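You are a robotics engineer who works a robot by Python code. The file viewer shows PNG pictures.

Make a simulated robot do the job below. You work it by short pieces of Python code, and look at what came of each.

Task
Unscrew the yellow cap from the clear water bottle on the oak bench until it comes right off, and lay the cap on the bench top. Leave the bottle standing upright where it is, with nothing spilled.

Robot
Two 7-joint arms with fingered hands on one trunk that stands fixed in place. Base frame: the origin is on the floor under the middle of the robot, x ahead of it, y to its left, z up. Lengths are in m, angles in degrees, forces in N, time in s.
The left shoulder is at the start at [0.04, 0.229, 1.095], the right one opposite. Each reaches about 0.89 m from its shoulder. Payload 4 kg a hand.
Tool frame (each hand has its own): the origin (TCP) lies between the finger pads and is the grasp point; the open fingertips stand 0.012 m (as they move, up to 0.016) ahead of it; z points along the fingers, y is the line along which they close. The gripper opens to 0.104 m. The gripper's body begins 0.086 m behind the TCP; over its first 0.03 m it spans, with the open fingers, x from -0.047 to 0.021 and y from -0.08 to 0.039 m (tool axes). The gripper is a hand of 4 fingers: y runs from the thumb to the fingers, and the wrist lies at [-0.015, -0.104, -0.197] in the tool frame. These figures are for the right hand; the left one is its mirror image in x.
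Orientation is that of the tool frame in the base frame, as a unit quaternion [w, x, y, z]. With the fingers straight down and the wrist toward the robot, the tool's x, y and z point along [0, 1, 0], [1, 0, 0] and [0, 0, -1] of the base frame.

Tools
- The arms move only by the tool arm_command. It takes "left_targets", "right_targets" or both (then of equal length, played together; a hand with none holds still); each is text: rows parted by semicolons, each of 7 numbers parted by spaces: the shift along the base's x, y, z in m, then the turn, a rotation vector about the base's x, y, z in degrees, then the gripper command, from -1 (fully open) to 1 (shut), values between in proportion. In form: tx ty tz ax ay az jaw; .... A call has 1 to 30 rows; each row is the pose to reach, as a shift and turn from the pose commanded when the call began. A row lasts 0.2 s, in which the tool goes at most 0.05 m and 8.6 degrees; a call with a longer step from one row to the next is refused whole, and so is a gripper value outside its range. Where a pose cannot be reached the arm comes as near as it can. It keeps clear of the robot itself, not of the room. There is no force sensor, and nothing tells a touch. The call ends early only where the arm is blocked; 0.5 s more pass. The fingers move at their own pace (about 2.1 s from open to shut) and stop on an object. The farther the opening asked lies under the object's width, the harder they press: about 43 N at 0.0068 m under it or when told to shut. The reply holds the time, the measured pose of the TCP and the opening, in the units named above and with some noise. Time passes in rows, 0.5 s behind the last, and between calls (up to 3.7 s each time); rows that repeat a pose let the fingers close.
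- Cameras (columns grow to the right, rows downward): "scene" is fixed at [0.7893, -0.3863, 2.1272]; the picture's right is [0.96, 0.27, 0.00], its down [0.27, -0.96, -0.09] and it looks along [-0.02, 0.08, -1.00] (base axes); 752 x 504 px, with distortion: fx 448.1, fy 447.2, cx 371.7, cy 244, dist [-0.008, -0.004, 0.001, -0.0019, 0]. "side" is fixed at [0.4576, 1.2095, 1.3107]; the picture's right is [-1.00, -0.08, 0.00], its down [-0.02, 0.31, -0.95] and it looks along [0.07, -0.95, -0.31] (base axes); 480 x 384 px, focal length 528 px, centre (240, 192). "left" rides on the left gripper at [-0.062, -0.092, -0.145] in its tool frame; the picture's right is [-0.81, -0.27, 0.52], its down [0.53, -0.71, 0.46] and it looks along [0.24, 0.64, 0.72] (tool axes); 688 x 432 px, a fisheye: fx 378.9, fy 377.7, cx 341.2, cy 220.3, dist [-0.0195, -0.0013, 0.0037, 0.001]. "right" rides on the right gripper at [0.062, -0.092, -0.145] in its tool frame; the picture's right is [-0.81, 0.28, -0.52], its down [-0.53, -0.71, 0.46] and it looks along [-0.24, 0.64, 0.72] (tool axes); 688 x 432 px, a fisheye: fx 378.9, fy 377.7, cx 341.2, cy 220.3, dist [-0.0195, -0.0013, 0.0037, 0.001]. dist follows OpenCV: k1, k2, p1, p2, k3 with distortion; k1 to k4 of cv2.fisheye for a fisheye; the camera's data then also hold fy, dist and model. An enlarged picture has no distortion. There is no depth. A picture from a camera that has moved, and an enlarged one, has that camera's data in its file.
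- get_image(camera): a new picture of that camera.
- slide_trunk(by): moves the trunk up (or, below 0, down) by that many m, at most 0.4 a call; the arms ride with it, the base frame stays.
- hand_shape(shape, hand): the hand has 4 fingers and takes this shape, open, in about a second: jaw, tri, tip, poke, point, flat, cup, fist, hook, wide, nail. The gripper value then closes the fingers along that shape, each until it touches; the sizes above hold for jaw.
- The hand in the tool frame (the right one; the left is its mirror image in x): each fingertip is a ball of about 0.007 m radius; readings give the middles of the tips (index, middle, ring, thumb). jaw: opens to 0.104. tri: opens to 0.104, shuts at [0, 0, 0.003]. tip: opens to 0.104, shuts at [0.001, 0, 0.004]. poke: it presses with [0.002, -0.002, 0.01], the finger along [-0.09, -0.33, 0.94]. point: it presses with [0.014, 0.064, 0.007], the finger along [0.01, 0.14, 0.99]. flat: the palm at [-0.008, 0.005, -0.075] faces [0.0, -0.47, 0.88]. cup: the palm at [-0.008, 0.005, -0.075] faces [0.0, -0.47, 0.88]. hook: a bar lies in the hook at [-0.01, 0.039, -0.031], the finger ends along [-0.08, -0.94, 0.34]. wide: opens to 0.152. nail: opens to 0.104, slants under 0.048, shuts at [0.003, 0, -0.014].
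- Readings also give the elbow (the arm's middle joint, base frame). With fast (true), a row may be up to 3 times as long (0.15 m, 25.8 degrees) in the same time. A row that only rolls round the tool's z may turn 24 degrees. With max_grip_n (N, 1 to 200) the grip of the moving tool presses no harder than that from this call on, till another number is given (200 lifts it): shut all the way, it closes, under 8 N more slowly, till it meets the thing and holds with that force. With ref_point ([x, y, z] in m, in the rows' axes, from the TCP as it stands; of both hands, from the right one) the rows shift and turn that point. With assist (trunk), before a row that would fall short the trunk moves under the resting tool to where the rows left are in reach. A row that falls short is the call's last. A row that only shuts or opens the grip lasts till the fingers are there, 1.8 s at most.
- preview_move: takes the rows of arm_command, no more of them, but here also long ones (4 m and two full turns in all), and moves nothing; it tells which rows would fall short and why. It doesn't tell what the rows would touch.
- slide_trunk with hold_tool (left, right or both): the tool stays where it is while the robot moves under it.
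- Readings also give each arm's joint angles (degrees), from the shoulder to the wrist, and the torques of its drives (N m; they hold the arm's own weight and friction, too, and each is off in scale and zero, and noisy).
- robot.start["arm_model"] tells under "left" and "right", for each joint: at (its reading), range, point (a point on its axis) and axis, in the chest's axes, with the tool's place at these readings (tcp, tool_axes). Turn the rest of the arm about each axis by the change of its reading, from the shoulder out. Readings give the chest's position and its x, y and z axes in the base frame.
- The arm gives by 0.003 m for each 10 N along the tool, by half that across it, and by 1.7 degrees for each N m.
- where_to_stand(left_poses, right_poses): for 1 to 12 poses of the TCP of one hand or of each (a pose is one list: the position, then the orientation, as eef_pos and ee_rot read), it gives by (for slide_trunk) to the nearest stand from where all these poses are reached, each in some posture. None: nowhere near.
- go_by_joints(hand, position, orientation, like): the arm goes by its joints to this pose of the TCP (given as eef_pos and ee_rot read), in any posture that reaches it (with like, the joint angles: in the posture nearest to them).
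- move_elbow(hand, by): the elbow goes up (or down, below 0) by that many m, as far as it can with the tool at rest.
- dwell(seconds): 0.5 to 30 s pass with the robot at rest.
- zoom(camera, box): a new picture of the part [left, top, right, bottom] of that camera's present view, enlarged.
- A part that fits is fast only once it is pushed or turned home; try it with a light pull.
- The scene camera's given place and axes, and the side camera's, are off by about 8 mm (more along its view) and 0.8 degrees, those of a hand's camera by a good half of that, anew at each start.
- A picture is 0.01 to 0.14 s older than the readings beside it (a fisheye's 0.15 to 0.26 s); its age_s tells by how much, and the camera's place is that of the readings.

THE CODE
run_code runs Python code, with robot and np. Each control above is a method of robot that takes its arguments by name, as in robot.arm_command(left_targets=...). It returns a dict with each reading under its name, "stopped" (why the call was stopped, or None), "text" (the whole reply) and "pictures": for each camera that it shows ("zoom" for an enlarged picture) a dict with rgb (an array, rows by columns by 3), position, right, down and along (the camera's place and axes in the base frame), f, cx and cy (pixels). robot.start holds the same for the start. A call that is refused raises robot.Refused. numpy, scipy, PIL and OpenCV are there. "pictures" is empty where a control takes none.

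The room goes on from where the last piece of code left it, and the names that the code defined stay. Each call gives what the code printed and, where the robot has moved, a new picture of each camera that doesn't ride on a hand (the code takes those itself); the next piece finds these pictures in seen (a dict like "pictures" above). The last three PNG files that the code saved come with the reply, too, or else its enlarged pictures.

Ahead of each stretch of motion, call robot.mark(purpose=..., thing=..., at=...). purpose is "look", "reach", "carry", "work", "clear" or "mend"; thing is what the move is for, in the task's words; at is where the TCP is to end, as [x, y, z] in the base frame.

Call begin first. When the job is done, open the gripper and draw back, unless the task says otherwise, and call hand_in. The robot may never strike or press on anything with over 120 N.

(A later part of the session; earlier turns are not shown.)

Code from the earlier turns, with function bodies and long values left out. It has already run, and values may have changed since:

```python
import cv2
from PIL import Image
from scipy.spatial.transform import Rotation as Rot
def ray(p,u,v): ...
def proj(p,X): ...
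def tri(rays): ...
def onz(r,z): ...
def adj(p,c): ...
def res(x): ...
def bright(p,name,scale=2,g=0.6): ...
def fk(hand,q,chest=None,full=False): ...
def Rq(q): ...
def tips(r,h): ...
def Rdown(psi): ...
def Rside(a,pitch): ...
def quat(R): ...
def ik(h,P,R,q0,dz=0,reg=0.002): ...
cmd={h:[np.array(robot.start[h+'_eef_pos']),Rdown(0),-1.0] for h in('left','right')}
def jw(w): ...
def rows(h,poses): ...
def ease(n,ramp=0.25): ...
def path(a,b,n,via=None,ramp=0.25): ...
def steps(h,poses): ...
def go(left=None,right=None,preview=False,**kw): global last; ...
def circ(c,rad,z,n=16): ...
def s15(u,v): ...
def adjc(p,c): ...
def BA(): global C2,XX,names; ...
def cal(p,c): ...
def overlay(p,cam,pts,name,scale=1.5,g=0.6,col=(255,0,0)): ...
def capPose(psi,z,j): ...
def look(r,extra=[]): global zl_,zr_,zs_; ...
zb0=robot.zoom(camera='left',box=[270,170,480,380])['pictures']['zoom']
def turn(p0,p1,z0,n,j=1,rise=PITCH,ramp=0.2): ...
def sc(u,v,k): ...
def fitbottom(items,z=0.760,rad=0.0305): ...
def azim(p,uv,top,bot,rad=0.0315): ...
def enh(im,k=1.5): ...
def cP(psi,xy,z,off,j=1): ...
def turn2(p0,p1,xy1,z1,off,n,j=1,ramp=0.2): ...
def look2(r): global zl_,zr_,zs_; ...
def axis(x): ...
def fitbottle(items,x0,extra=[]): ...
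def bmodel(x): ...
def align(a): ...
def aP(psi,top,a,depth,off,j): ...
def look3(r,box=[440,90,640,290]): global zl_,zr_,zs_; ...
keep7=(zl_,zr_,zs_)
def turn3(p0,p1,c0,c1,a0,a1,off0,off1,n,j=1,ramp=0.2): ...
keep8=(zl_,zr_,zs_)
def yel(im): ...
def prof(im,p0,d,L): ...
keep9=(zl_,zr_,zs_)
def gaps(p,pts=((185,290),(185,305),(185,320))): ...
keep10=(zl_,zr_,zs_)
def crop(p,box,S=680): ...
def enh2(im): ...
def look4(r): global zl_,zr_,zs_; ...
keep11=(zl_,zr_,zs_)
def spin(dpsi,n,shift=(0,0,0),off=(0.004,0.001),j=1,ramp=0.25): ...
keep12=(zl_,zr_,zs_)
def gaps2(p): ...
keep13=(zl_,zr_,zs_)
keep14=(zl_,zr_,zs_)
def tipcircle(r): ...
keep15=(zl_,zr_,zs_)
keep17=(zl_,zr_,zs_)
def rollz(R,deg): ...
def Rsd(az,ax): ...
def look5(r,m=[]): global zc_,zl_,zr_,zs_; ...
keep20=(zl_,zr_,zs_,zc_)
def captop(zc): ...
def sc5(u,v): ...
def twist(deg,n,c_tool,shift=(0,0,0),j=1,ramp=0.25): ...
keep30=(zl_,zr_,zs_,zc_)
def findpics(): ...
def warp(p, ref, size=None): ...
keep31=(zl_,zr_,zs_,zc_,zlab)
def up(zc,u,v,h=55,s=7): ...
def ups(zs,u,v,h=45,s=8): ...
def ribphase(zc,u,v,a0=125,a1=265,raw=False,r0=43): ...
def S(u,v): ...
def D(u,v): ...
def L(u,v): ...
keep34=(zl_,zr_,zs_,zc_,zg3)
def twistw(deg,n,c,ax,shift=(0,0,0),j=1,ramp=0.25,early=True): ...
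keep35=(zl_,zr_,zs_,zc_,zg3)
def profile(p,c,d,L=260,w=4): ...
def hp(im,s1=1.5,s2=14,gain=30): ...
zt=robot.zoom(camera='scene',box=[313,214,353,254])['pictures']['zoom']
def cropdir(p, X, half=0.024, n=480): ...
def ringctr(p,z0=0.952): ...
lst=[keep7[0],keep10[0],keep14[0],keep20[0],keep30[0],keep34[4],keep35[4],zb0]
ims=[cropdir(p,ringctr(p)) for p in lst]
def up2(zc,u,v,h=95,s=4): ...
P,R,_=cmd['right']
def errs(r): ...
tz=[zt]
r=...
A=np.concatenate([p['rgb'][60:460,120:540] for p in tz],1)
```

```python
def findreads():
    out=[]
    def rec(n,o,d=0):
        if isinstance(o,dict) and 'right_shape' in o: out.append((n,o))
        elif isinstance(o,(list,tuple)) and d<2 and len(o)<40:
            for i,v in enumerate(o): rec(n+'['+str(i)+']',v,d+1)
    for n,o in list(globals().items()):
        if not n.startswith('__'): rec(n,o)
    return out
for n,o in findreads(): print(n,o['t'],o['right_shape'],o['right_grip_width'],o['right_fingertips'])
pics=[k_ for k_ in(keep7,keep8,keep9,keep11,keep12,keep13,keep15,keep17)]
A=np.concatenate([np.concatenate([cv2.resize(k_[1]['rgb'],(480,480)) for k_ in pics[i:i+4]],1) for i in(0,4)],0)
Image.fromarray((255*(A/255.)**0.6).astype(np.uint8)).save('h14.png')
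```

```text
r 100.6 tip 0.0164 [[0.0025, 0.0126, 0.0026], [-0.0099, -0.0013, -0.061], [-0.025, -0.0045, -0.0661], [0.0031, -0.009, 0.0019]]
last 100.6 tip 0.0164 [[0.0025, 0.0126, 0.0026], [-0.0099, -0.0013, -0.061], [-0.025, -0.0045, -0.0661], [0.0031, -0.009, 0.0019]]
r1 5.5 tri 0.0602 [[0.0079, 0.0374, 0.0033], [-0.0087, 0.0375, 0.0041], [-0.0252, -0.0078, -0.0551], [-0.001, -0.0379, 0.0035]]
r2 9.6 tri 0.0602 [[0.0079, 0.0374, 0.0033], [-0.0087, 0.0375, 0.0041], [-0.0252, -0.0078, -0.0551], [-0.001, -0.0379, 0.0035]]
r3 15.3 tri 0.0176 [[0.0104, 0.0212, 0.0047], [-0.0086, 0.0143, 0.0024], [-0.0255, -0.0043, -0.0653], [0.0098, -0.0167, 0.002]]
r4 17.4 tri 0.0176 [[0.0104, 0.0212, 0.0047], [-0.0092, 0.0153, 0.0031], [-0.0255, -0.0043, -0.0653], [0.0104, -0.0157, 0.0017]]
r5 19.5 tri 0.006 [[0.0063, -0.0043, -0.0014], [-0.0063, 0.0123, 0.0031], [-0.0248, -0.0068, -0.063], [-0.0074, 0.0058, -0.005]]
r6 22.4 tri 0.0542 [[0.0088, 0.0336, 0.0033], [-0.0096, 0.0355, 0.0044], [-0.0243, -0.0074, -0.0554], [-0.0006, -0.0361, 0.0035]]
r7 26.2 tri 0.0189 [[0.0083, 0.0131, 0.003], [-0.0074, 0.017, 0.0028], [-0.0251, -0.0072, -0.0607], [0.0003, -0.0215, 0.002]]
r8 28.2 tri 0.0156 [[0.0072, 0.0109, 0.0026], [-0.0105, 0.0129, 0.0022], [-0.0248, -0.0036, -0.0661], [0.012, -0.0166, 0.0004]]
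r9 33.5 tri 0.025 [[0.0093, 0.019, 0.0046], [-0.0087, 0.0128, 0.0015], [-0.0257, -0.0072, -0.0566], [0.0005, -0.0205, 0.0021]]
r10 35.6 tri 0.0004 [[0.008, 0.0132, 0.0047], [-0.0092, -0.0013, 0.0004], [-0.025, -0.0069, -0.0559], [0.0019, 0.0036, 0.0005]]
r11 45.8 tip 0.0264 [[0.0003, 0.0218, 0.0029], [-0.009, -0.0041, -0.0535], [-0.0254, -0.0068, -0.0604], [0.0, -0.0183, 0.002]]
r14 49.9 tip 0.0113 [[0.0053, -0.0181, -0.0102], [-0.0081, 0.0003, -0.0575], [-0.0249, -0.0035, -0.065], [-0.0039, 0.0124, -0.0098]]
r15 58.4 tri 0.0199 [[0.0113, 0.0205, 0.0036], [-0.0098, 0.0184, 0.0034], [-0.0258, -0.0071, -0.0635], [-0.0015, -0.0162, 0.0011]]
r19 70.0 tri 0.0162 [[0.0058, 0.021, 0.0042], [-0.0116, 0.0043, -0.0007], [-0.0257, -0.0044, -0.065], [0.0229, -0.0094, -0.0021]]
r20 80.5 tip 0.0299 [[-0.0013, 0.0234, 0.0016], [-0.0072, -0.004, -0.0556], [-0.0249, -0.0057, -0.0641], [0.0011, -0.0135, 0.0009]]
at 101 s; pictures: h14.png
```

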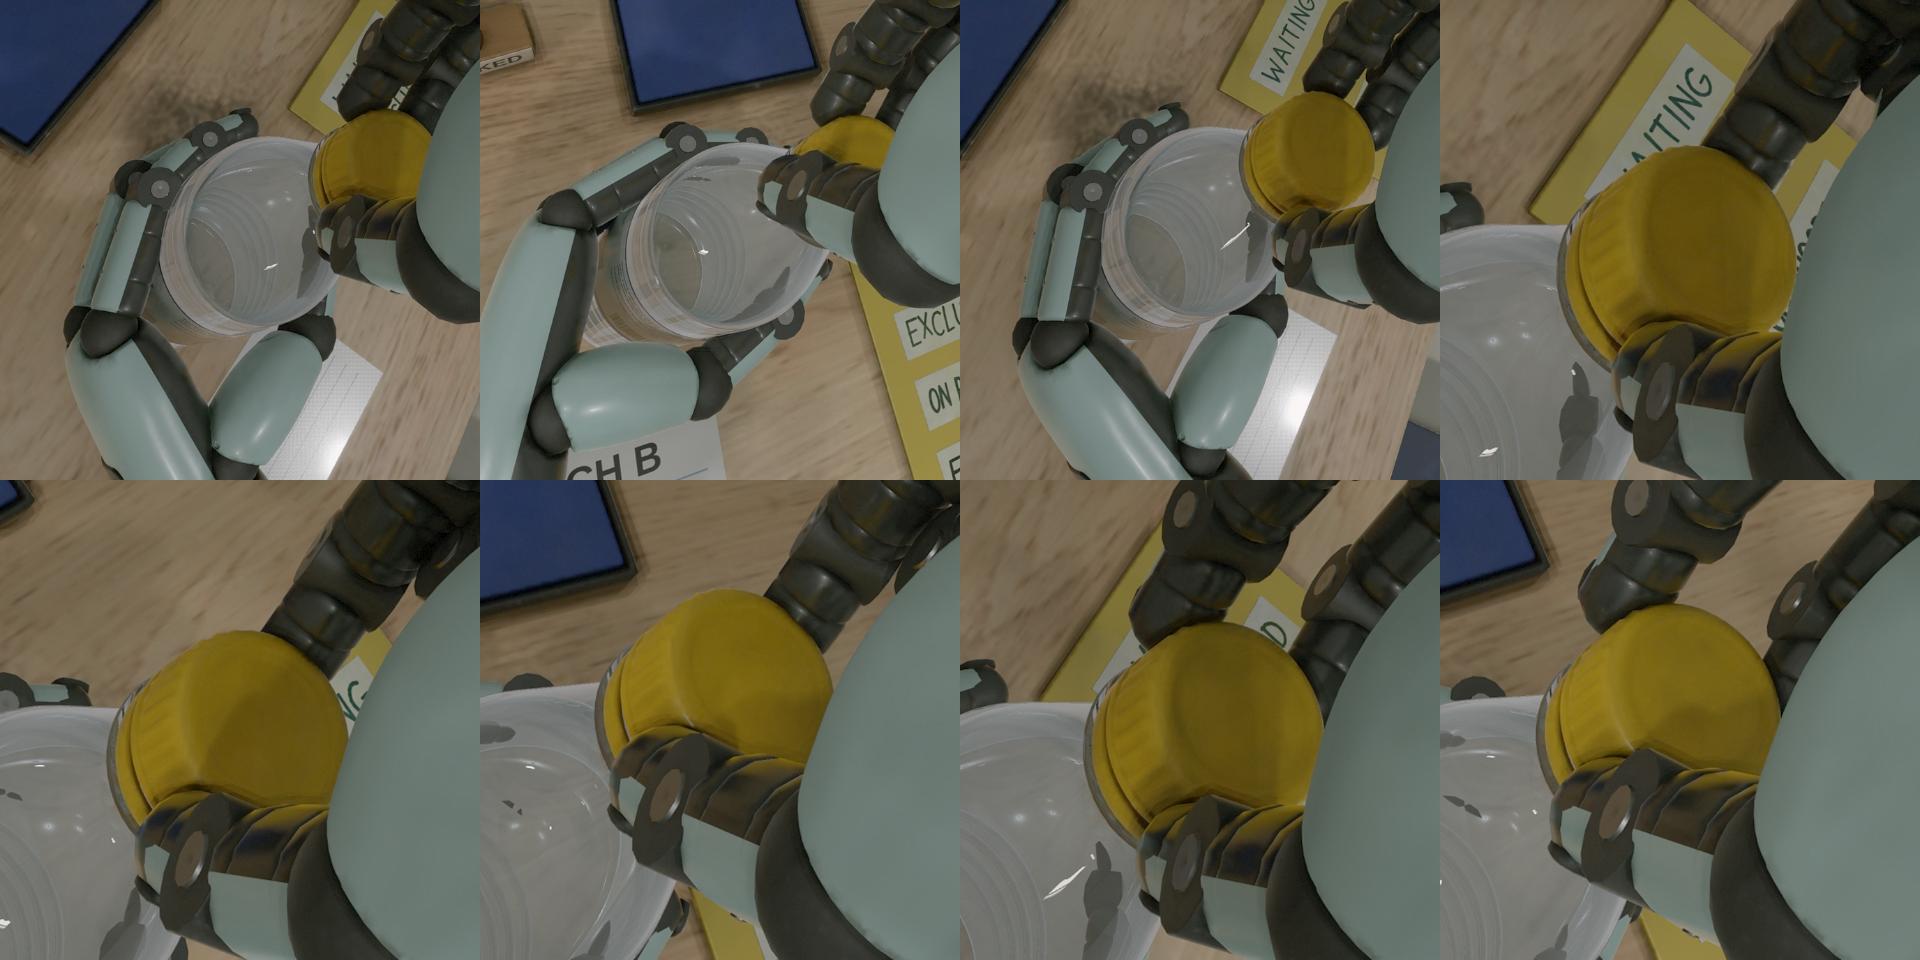

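View /workdir/runs/start0/h14.png

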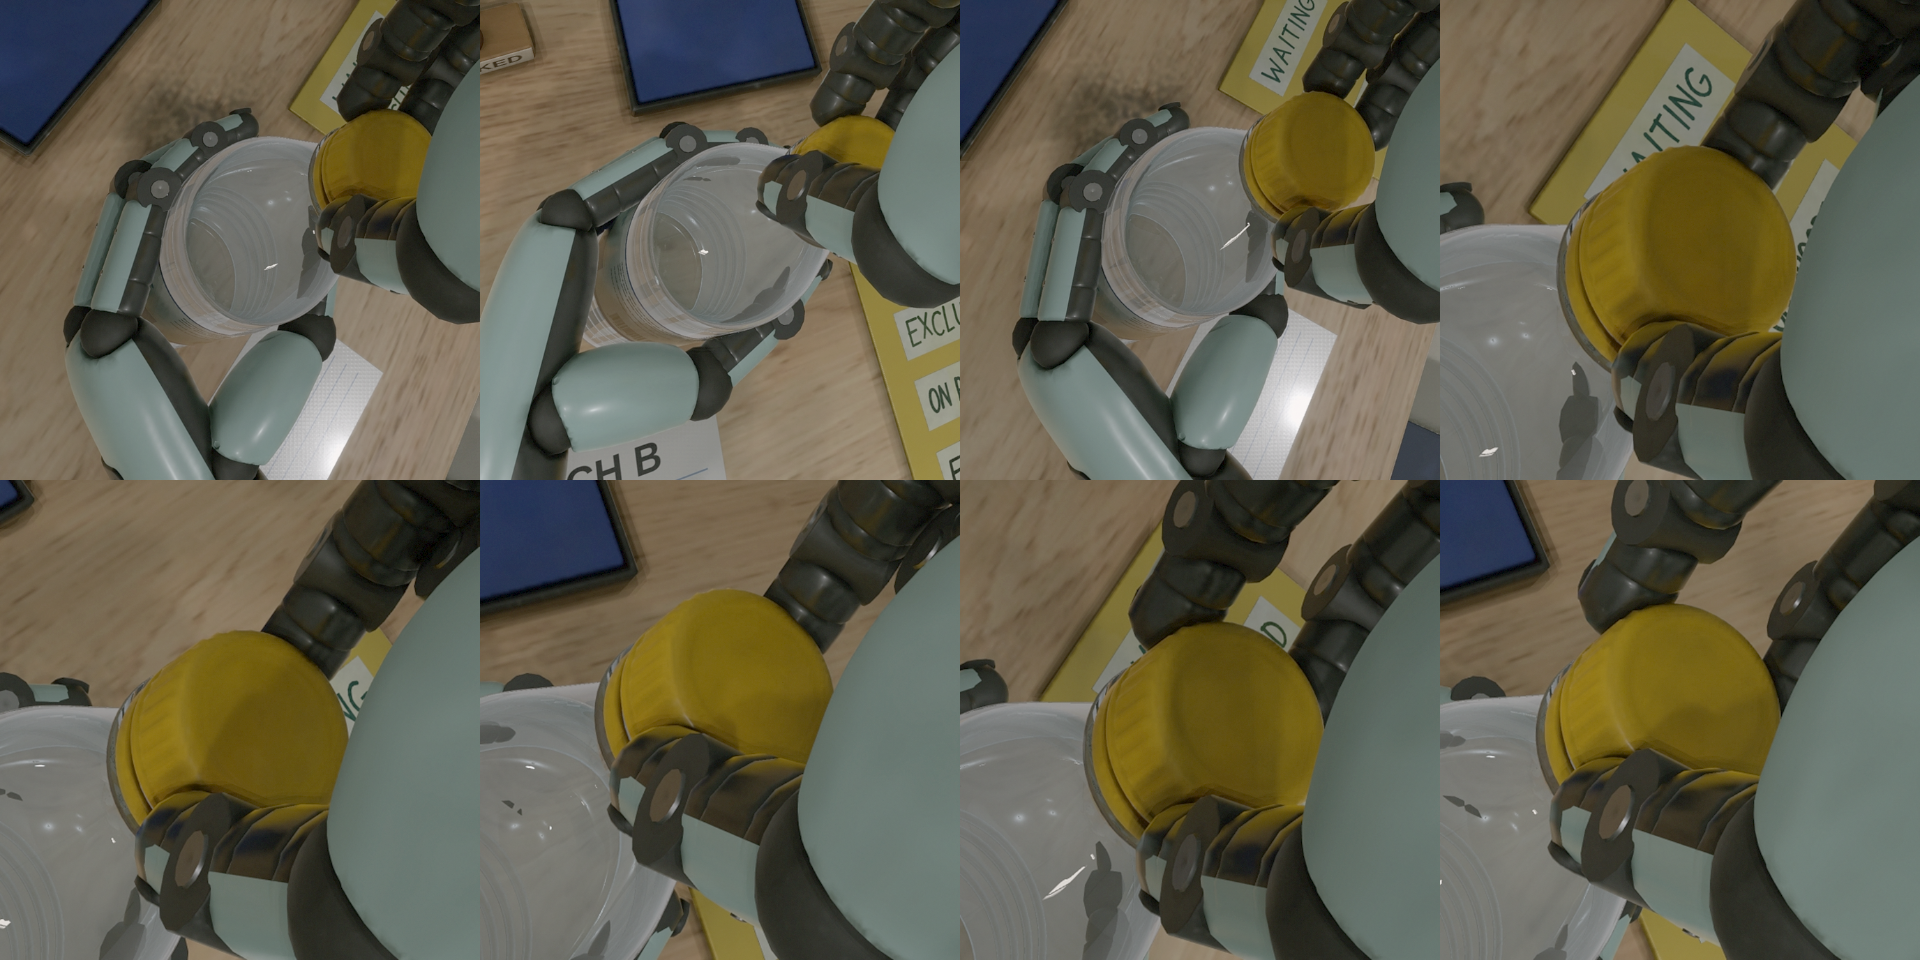

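```python
def Rweb(psi,beta): # tool direction (0,sin beta,cos beta) points straight down
    return Rdown(psi)@Rot.from_euler('x',beta,degrees=True).as_matrix()
print(Rweb(-20,14)@np.array([0,np.sin(np.radians(14)),np.cos(np.radians(14))]))
seat=np.array([0.001,-0.016,-0.072])
ctop=np.array([0.645,-0.297,0.966])
def Pweb(psi,beta,h,c=None,seat_=None):
    R=Rweb(psi,beta);return [(ctop if c is None else c)+np.array([0,0,h])-R@(seat if seat_ is None else seat_),R]
P,R,_=cmd['right']
Pp,Rp=Pweb(-20,14,0.105)
print(P,Pp,np.degrees(np.linalg.norm(Rot.from_matrix(Rp@R.T).as_rotvec())))
j=jw(0.06)
zh=R[:,2].copy();zh[2]=0;zh/=np.linalg.norm(zh);up_=np.array([0,0,1.])
rv=Rot.from_matrix(Rp@R.T).as_rotvec()
ps=[[P-0.001*zh,R,j],[P-0.003*zh+0.001*up_,R,j]]
n=14
for i,s in enumerate(ease(n,0.2)):
    u=min(1,(i+1)/7);u=u*u*(3-2*u)*0.5+u*0.5
    ps.append([ps[1][0]+(Pp-ps[1][0])*u,Rot.from_rotvec(rv*s).as_matrix()@R,j if i<2 else -1])
print(steps('right',ps))
for p_ in ps[:9]:
    pts=[p_[0]+p_[1]@np.array(q) for q in([0,0.037,0.004],[0,-0.037,0.003],[-0.009,0.005,-0.03],[-0.026,0.005,-0.035])]
    print(np.round([[np.hypot(*(q-ctop)[:2])*1000,(q-ctop)[2]*1000] for q in pts]).tolist())
full=ps+[Pweb(-20,14,h)+[-1] for h in(0.05,0,-0.025)]+[Pweb(ps_,14,-0.025)+[-1] for ps_ in(0,20,40,60,80)]
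print(go(right=full,preview=True)['text'])
```

```text
[ 0. -0. -1.]
[ 0.6456 -0.2813  0.9589] [ 0.6429 -0.2973  0.9973] 82.3865002500207
[np.float64(0.007055437330029595), np.float64(7.346566901275743)]
[[37.0, -6.0], [45.0, -9.0], [17.0, -11.0], [25.0, -27.0]]
[[36.0, -5.0], [44.0, -8.0], [19.0, -10.0], [27.0, -26.0]]
[[36.0, -1.0], [43.0, -5.0], [20.0, -6.0], [28.0, -22.0]]
[[36.0, 3.0], [42.0, 1.0], [22.0, 2.0], [31.0, -14.0]]
[[35.0, 8.0], [41.0, 8.0], [24.0, 11.0], [35.0, -3.0]]
[[35.0, 13.0], [40.0, 15.0], [26.0, 22.0], [39.0, 9.0]]
[[35.0, 18.0], [40.0, 22.0], [28.0, 32.0], [41.0, 21.0]]
[[35.0, 22.0], [39.0, 28.0], [28.0, 41.0], [43.0, 31.0]]
[[35.0, 25.0], [39.0, 33.0], [28.0, 47.0], [44.0, 40.0]]
right hand would fall short: row 7, 8, 9, 10, 11, 12, 13, 14, 15, 16, 17, 18, 19, 20, 21 (row 7: joint 3, 7 at its end (1 is at the shoulder); short by 0.004 m and 4.0 degrees; another posture of the arm reaches the last pose; with assist the robot looks for a place from which the rows are in reach)
right fingertips at the last pose, as now bent (base frame): [[0.644, -0.287, 0.862], [0.655, -0.287, 0.927], [0.671, -0.291, 0.933], [0.64, -0.307, 0.868]]
at 101 s; pictures: scene, side
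```

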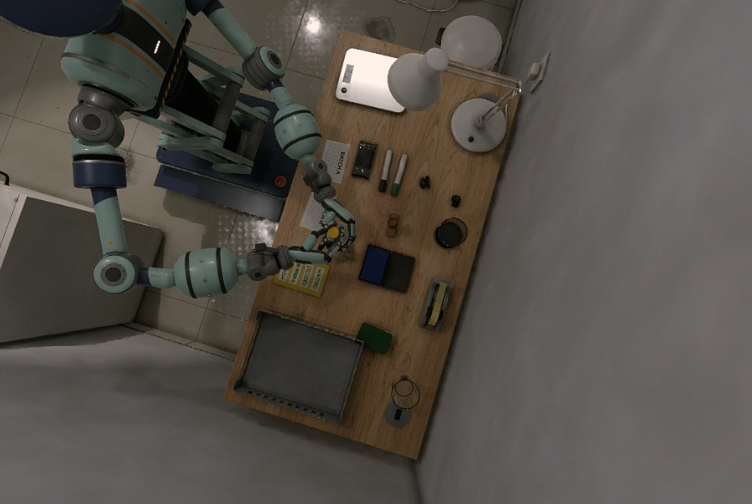

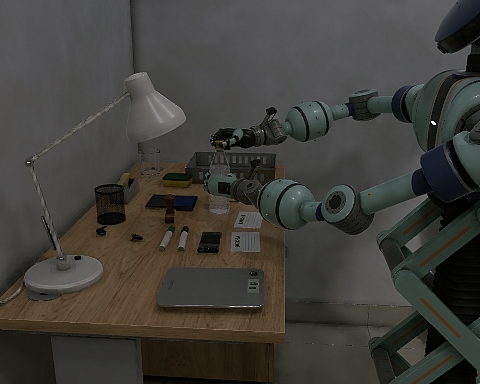

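```python
def Rap(az,pitch,beta=0):
    return Rsd(az,np.array([0,0,1.]))@Rot.from_euler('y',-pitch,degrees=True).as_matrix()@Rot.from_euler('x',beta,degrees=True).as_matrix()
print(np.abs(Rap(70,90,14)-Rweb(-20,14)).max())
P,R,_=cmd['right']
az0=np.degrees(np.arctan2(R[1,2],R[0,2]));p0=np.degrees(np.arcsin(-R[2,2]));E=Rot.from_matrix(Rap(az0,p0).T@R).as_rotvec();print(az0,p0,np.degrees(E))
def mk(psi,via,n):
    Pp,Rp=Pweb(psi,14,0.105);j=jw(0.06)
    ps=[[P-0.001*zh,R,j],[P-0.003*zh+0.001*up_,R,j]]
    ss=np.linspace(0,1,400);A=np.array([az0,p0]);B=np.array([psi+90,90]);V=np.array(via,float)
    Q=[(1-s)**2*A+2*s*(1-s)*V+s*s*B for s in ss]
    Rs=[Rap(q[0],q[1],14*s**2)@Rot.from_rotvec(E*(1-s)).as_matrix() for q,s in zip(Q,ss)]
    Ls=np.r_[0,np.cumsum([np.linalg.norm(Rot.from_matrix(b_@a_.T).as_rotvec()) for a_,b_ in zip(Rs[:-1],Rs[1:])])]
    for i,s in enumerate(ease(n,0.15)):
        k=min(399,np.searchsorted(Ls,s*Ls[-1]));u=min(1,(i+1)/7);u=u*u*(3-2*u)*0.5+u*0.5
        ps.append([ps[1][0]+(Pp-ps[1][0])*u,Rs[k],j if i<2 else -1])
    return ps
for psi,via,n in((-55,(30,25),15),(-45,(20,30),16),(-35,(15,30),17),(-25,(5,35),18)):
    ps=mk(psi,via,n)
    full=ps+[Pweb(-20,14,h)+[-1] for h in(0.03,-0.025)]+[Pweb(ps_,14,-0.025)+[-1] for ps_ in(0,20,40,60,80)]
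    print(psi,steps('right',ps),go(right=full,preview=True)['text'].split('\n')[0])
```

```text
2.498001805406602e-16
70.97574126145685 8.918374388752735 [-0.    -0.    -2.927]
-55 [np.float64(0.006982033609565242), np.float64(7.603358346571458)] every row is in reach
-45 [np.float64(0.007001969128292003), np.float64(7.269541834232585)] every row is in reach
-35 [np.float64(0.007023059061852735), np.float64(7.060518119567116)] every row is in reach
-25 [np.float64(0.007044655188693314), np.float64(7.221918637835011)] every row is in reach
at 101 s; pictures: scene, side
```

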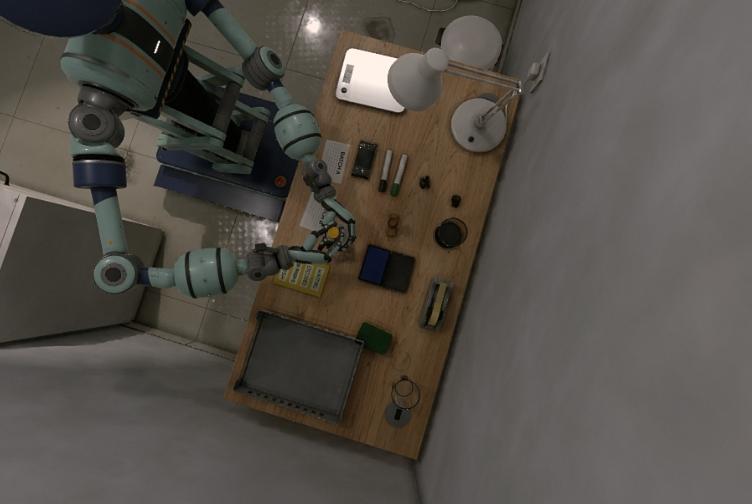

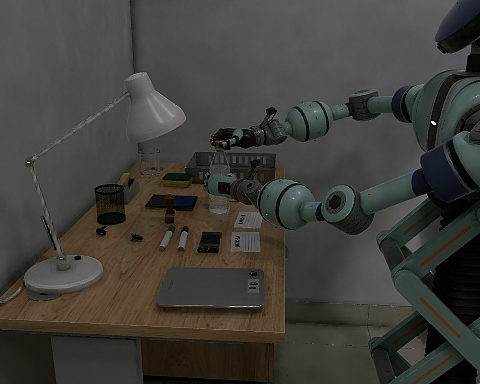

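```python
ps=mk(-35,(15,30),17)
for p_ in ps[:8]:
    pts=[p_[0]+p_[1]@np.array(q) for q in([0,0.037,0.004],[0,-0.037,0.003],[-0.009,0.01,-0.026],[-0.026,0.01,-0.032])]
    print(np.round([[np.hypot(*(q-ctop)[:2])*1000,(q-ctop)[2]*1000] for q in pts]).tolist())
# back off a little sooner, so that the curled middle finger does not push the cap
for i,k_ in zip(range(1,8),(0.001,0.003,0.004,0.004,0.003,0.002,0.001)): ps[i][0]=ps[i][0]-k_*zh
robot.mark(purpose='reach',thing='yellow cap',at=[float(v) for v in ps[-1][0]])
r=go(right=ps,max_grip_n=200)
print(r['stopped'],r['t'],r['right_joint angles']);errs(r)
if r['stopped'] is None and np.linalg.norm(np.array(r['right_eef_pos'])-cmd['right'][0])<0.006:
    r=robot.hand_shape(shape='wide',hand='right');cmd['right'][2]=-1;last=r
    print(r['t'],r['right_fingertips'],r['right_grip_width'])
zs_=robot.zoom(camera='side',box=[160,84,290,188])['pictures']['zoom'];bright(zs_,'a.png',2.2)
pl=robot.get_image(camera='left')['pictures']['left'];bright(pl,'b.png',2)
pr=robot.get_image(camera='right')['pictures']['right'];bright(pr,'c.png',2)
```

```text
[[37.0, -6.0], [45.0, -9.0], [14.0, -11.0], [23.0, -27.0]]
[[36.0, -5.0], [44.0, -8.0], [16.0, -10.0], [24.0, -26.0]]
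[[36.0, -1.0], [44.0, -5.0], [17.0, -7.0], [26.0, -22.0]]
[[35.0, 4.0], [43.0, 1.0], [19.0, -0.0], [28.0, -16.0]]
[[34.0, 10.0], [43.0, 7.0], [22.0, 7.0], [32.0, -8.0]]
[[34.0, 16.0], [42.0, 14.0], [25.0, 16.0], [35.0, 1.0]]
[[34.0, 22.0], [41.0, 20.0], [27.0, 24.0], [39.0, 11.0]]
[[35.0, 26.0], [40.0, 26.0], [28.0, 32.0], [41.0, 20.0]]
None 106.7 [91.8, 40.9, -70.7, 78.3, 64.4, -101.5, 66.2]
left err [-0.31 -0.3   0.09] [-1.   1.1  0.7] [27.36, -9.84, 1.68, 6.94, -0.14, 1.01, -0.04]
right err [ 0.03  0.15 -0.26] [-0.8 -0.5 -0.4] [23.62, 0.12, 6.86, 0.76, -0.22, 0.37, 0.11]
107.8 [[0.0062, 0.0821, -0.0138], [-0.0111, 0.0776, -0.0109], [-0.0265, 0.0749, -0.0125], [0.0007, -0.0827, -0.0146]] 0.1502
at 108 s; pictures: scene, side, a.png, b.png, c.png
```

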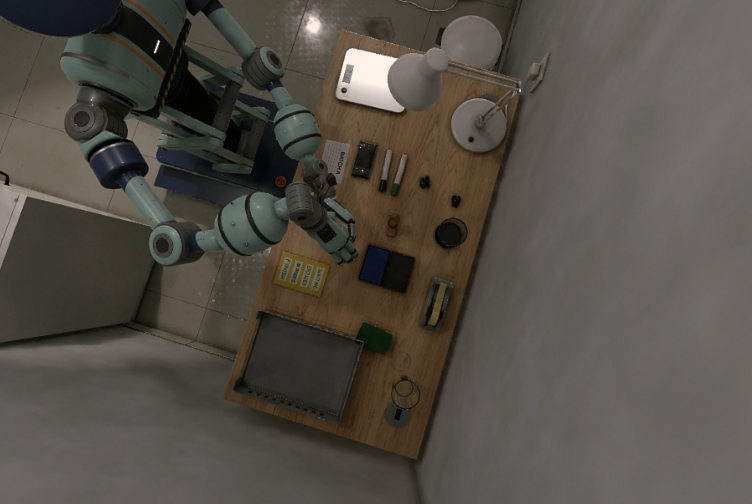

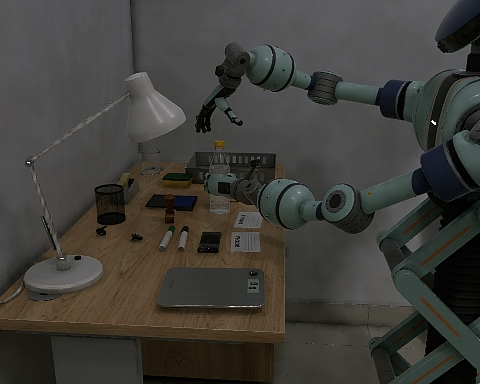

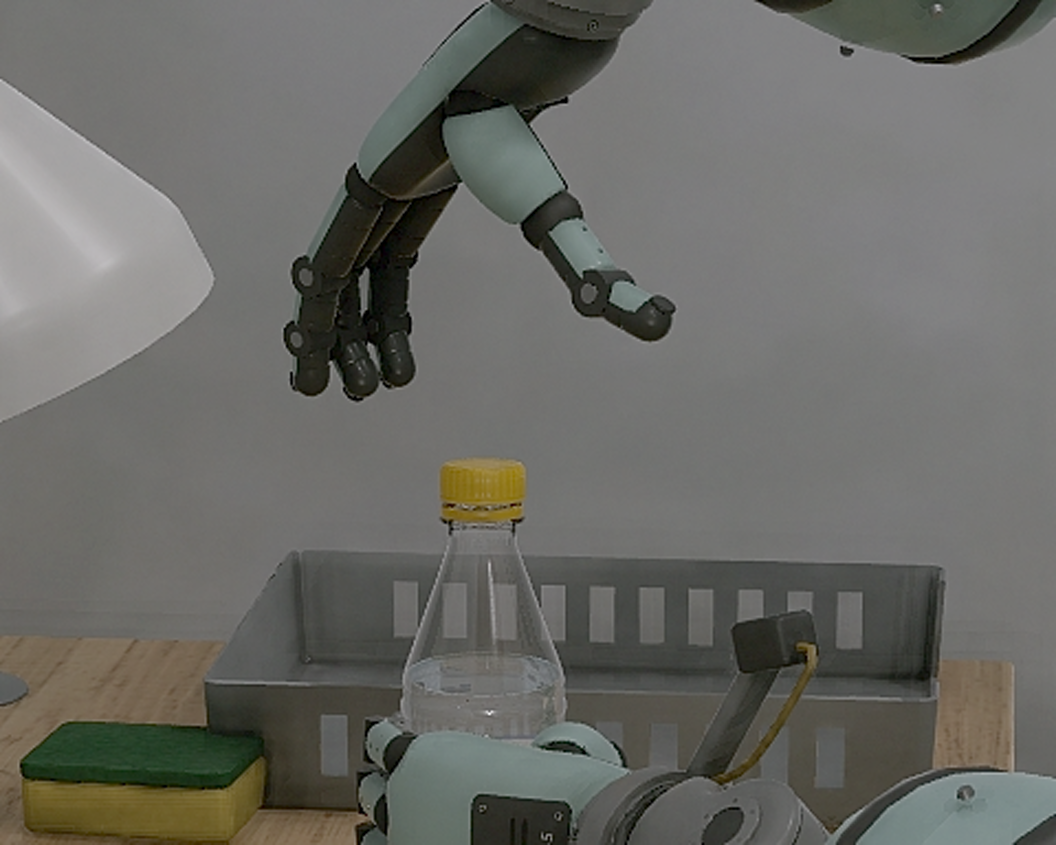

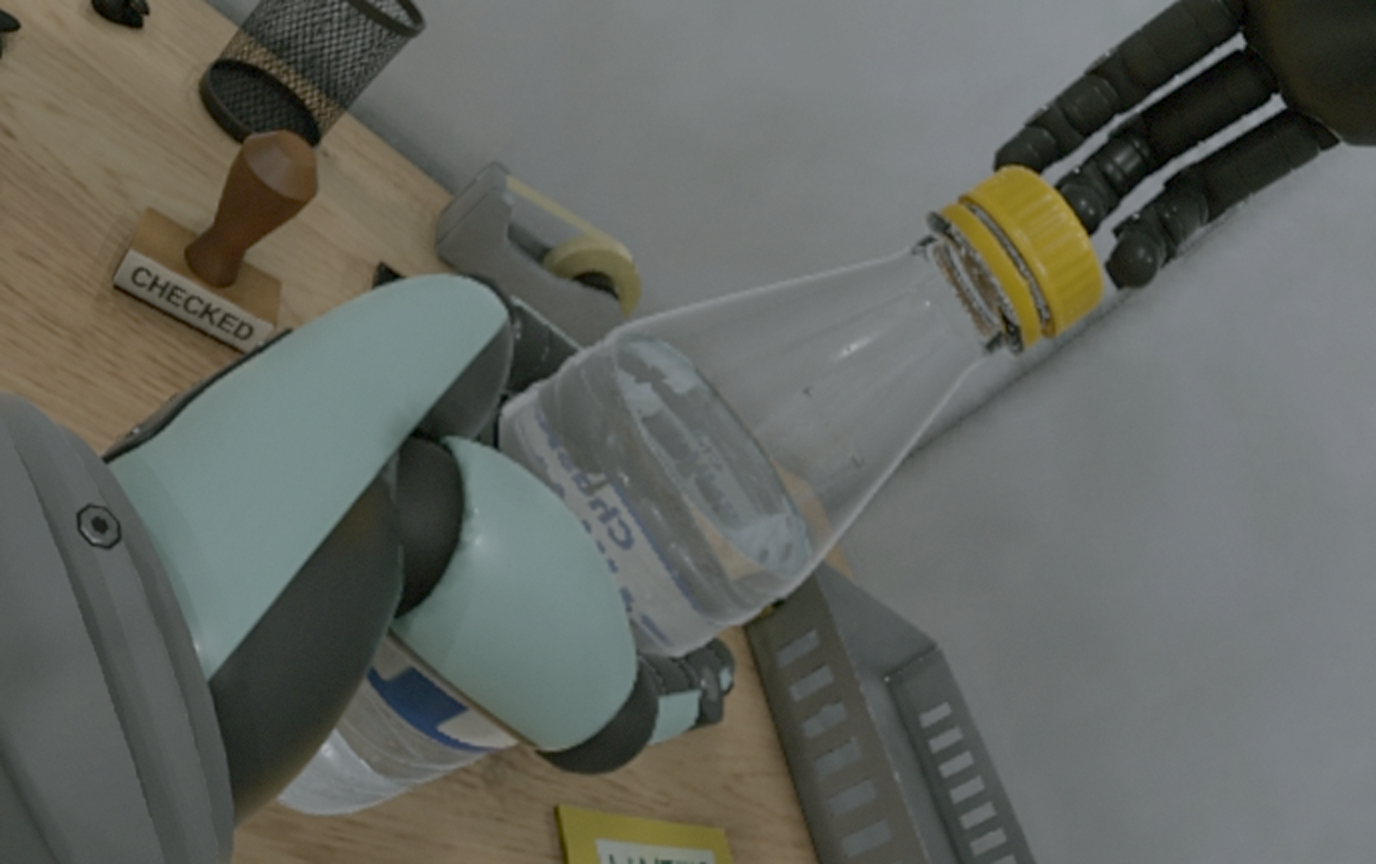

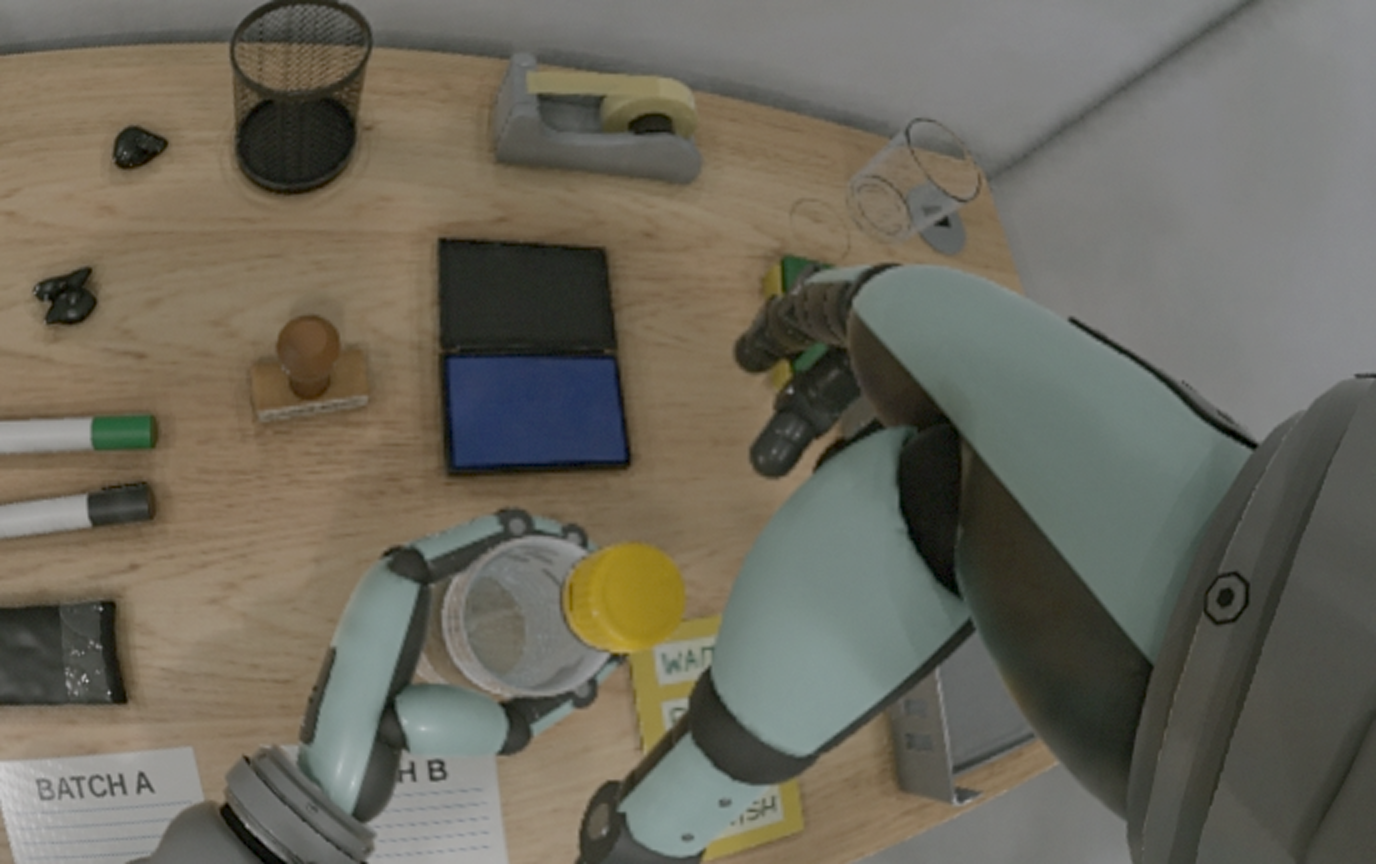

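```python
pl=robot.zoom(camera='left',box=[130,40,580,430])['pictures']['zoom'];bright(pl,'a.png',1.5)
z2=robot.zoom(camera='side',box=[160,124,280,220])['pictures']['zoom'];bright(z2,'b.png',2)
z3=robot.zoom(camera='side',box=[190,70,260,140])['pictures']['zoom'];bright(z3,'c.png',2.5,0.5)
zg4=robot.zoom(camera='left',box=[450,70,570,190])['pictures']['zoom']
keep36=(pl,z2,z3,zg4)
```

```text
at 108 s; pictures: a.png, b.png, c.png
```

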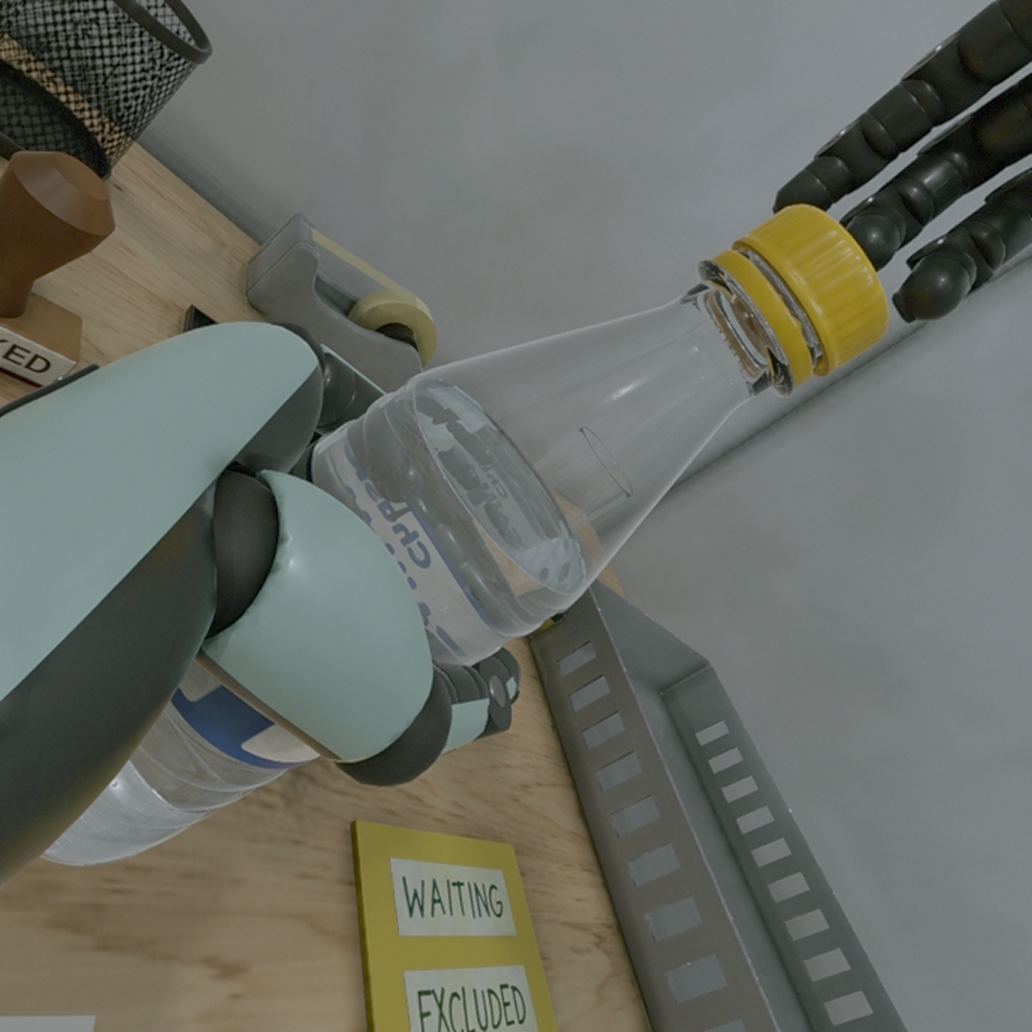

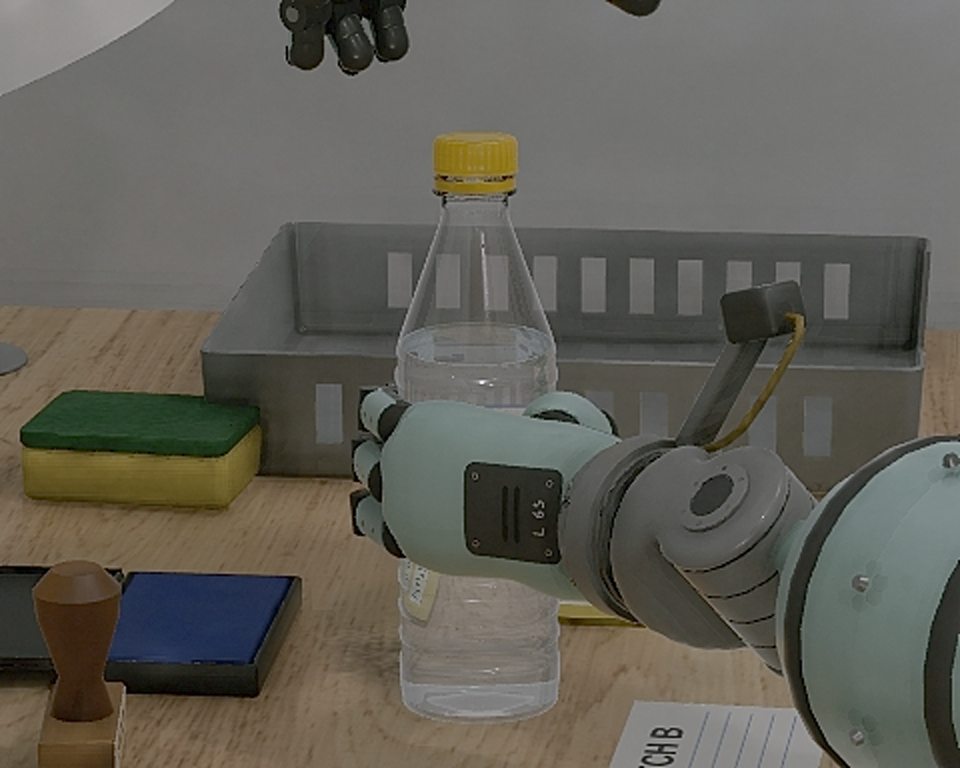

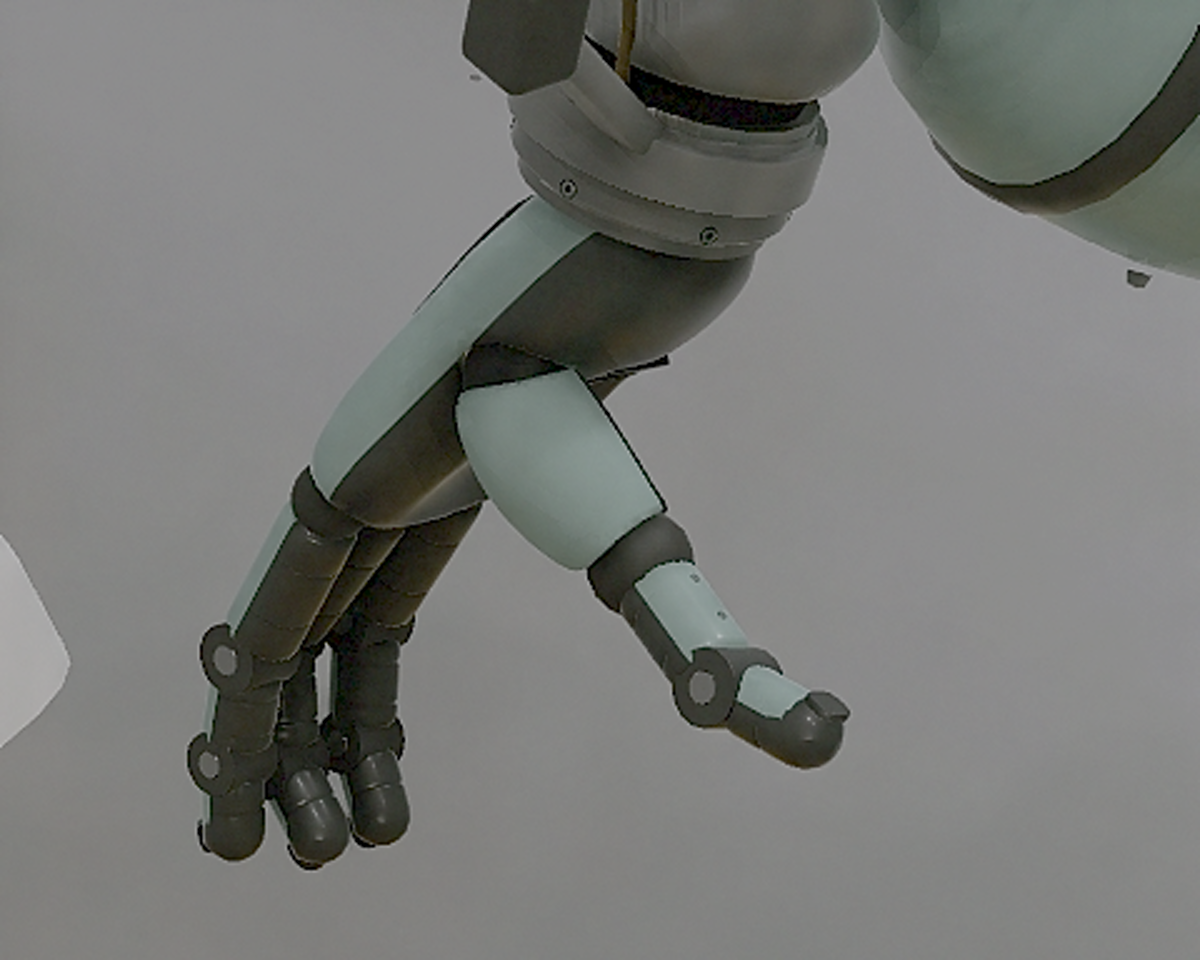

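```python
zr2=robot.zoom(camera='right',box=[200,230,380,390])['pictures']['zoom'];bright(zr2,'h15.png',1.5)
items=[(pl,'left',1.5,[(340,424),(520,343),(640,311),(620,545),(700,450),(505,643),(270,780),(160,838),(770,217),(860,353)]),
       (z2,'side',2,[(400,680),(560,680),(398,370),(556,370),(420,280),(534,283),(434,155),(518,155)])]
xb=fitbottle(items,np.r_[0.644,-0.29,0.751,0,-2],extra=[(z2,'side',2,(476,138),0.2156)])
print('top',xb[:3]+0.2156*axis(xb))
P,R,_=cmd['right'];p3=cal(z3,'side')
def onplane(uv,x=0.0,k=2.5):
    o,d=ray(p3,*sc(*uv,k));t=(x-(o-P)@R[:,0])/(d@R[:,0]);return R.T@(o+t*d-P)*1000
for nm,uv,x in(('thumb tip',(808,735),0),('IP end',(702,686),0.0085),('MCP',(640,563),0),('CMC',(520,385),0),('meta inner',(485,500),-0.008),('meta inner2',(458,410),-0.008),('meta inner3',(560,565),-0.008),('idx tip',(235,830),0.006),('idx PIP end',(225,658),0.016),('idx MCP',(325,505),0.01)):
    print(nm,np.round(onplane(uv,x),1))
```

```text
foot [ 0.6441 -0.2796  0.751 ] lean x,y [ 0.4288 -5.4664] cap mid [ 0.6457 -0.2995  0.959 ] lowest 0.7484898426650154 res [-0.3 -0.5 -0.9 -0.9 -1.3 -0.9  0.3 -0.3  0.5  0.3 -1.2 -0.3 -1.9 -1.9 -1.1 -1.1  0.   0.3 -1.1 -0.1 -0.2]
top [ 0.6457 -0.3002  0.9656]
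thumb tip [  0.  -81.2 -12.3]
IP end [  8.5 -62.7 -26. ]
MCP [  0.  -44.5 -52.8]
CMC [  0.  -20.7 -93.5]
meta inner [ -8.    2.8 -71.8]
meta inner2 [ -8.    5.6 -91.3]
meta inner3 [ -8.  -14.9 -55.4]
idx tip [  6.   82.1 -12.1]
idx PIP end [ 16.   64.6 -49.3]
idx MCP [ 10.   32.  -77.1]
at 108 s; pictures: h15.png
```

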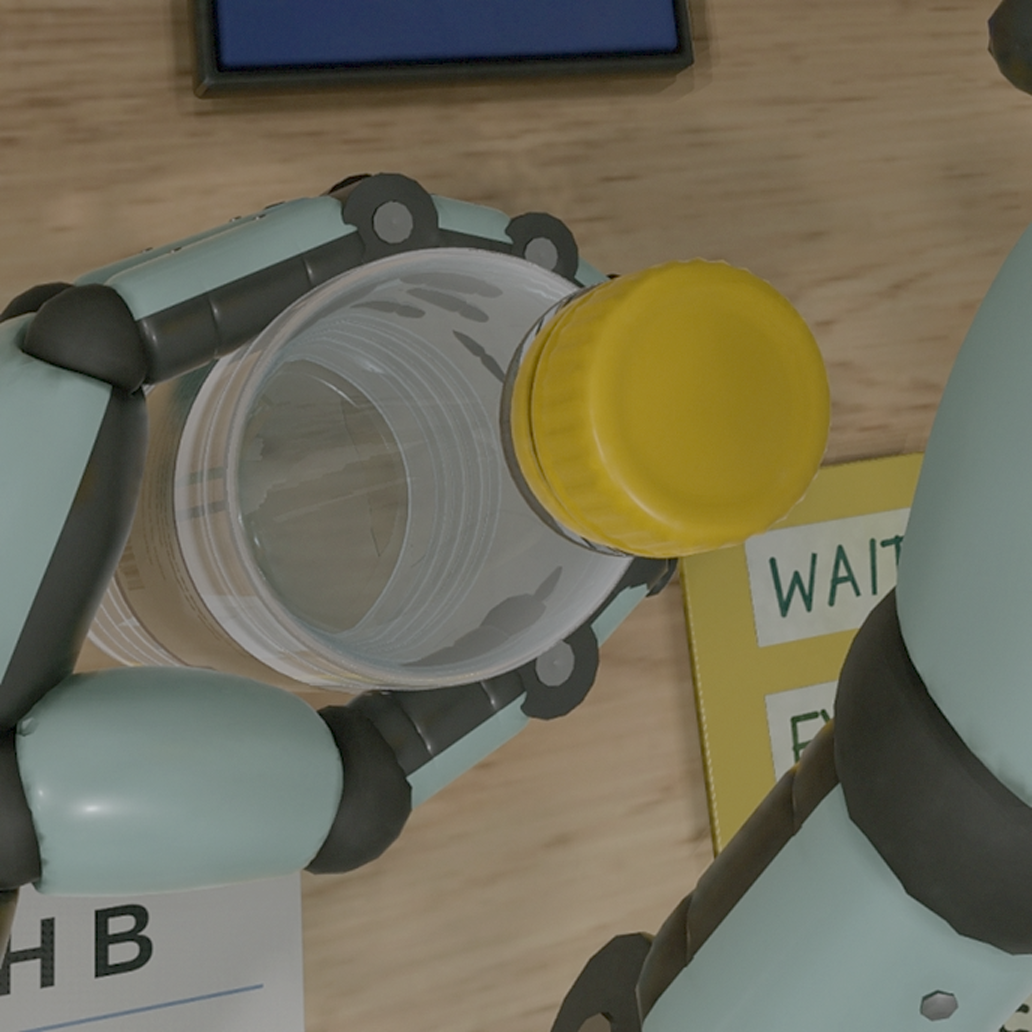

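```python
prc=cal(pr,'right')
for nm,uv,uv2 in(('MCP',(640,563),(748,722)),('CMC',(530,385),(940,510)),('meta mid',(562,470),(838,600))):
    X,e=tri([ray(p3,*sc(*uv,2.5)),ray(prc,*sc(*uv2,2))]);print(nm,np.round(R.T@(X-P)*1000,1),np.round(e,4))
seat=np.array([0.002,-0.004,-0.076])
b_=np.array([0,np.sin(np.radians(16)),np.cos(np.radians(16))]);e2=np.array([0,b_[2],-b_[1]])
ring=[P+R@(seat+0.0153*(np.cos(t)*np.array([1,0,0])+np.sin(t)*e2)) for t in np.linspace(0,2*np.pi,24,endpoint=False)]
overlay(z3,'side',ring+[P+R@seat],'h16.png',scale=2.5,g=0.5)
overlay(pr,'right',ring+[P+R@seat],'h17.png',scale=2)
print(np.array(last['right_eef_pos'])-P)
```

```text
MCP [  4.2 -46.8 -52.7] [0.0011 0.0011]
CMC [  8.4 -28.7 -93.1] [0.0019 0.0019]
meta mid [  8.5 -34.2 -74.6] [0.001 0.001]
[-0.0007 -0.0006 -0.0004]
at 108 s; pictures: h16.png, h17.png
```

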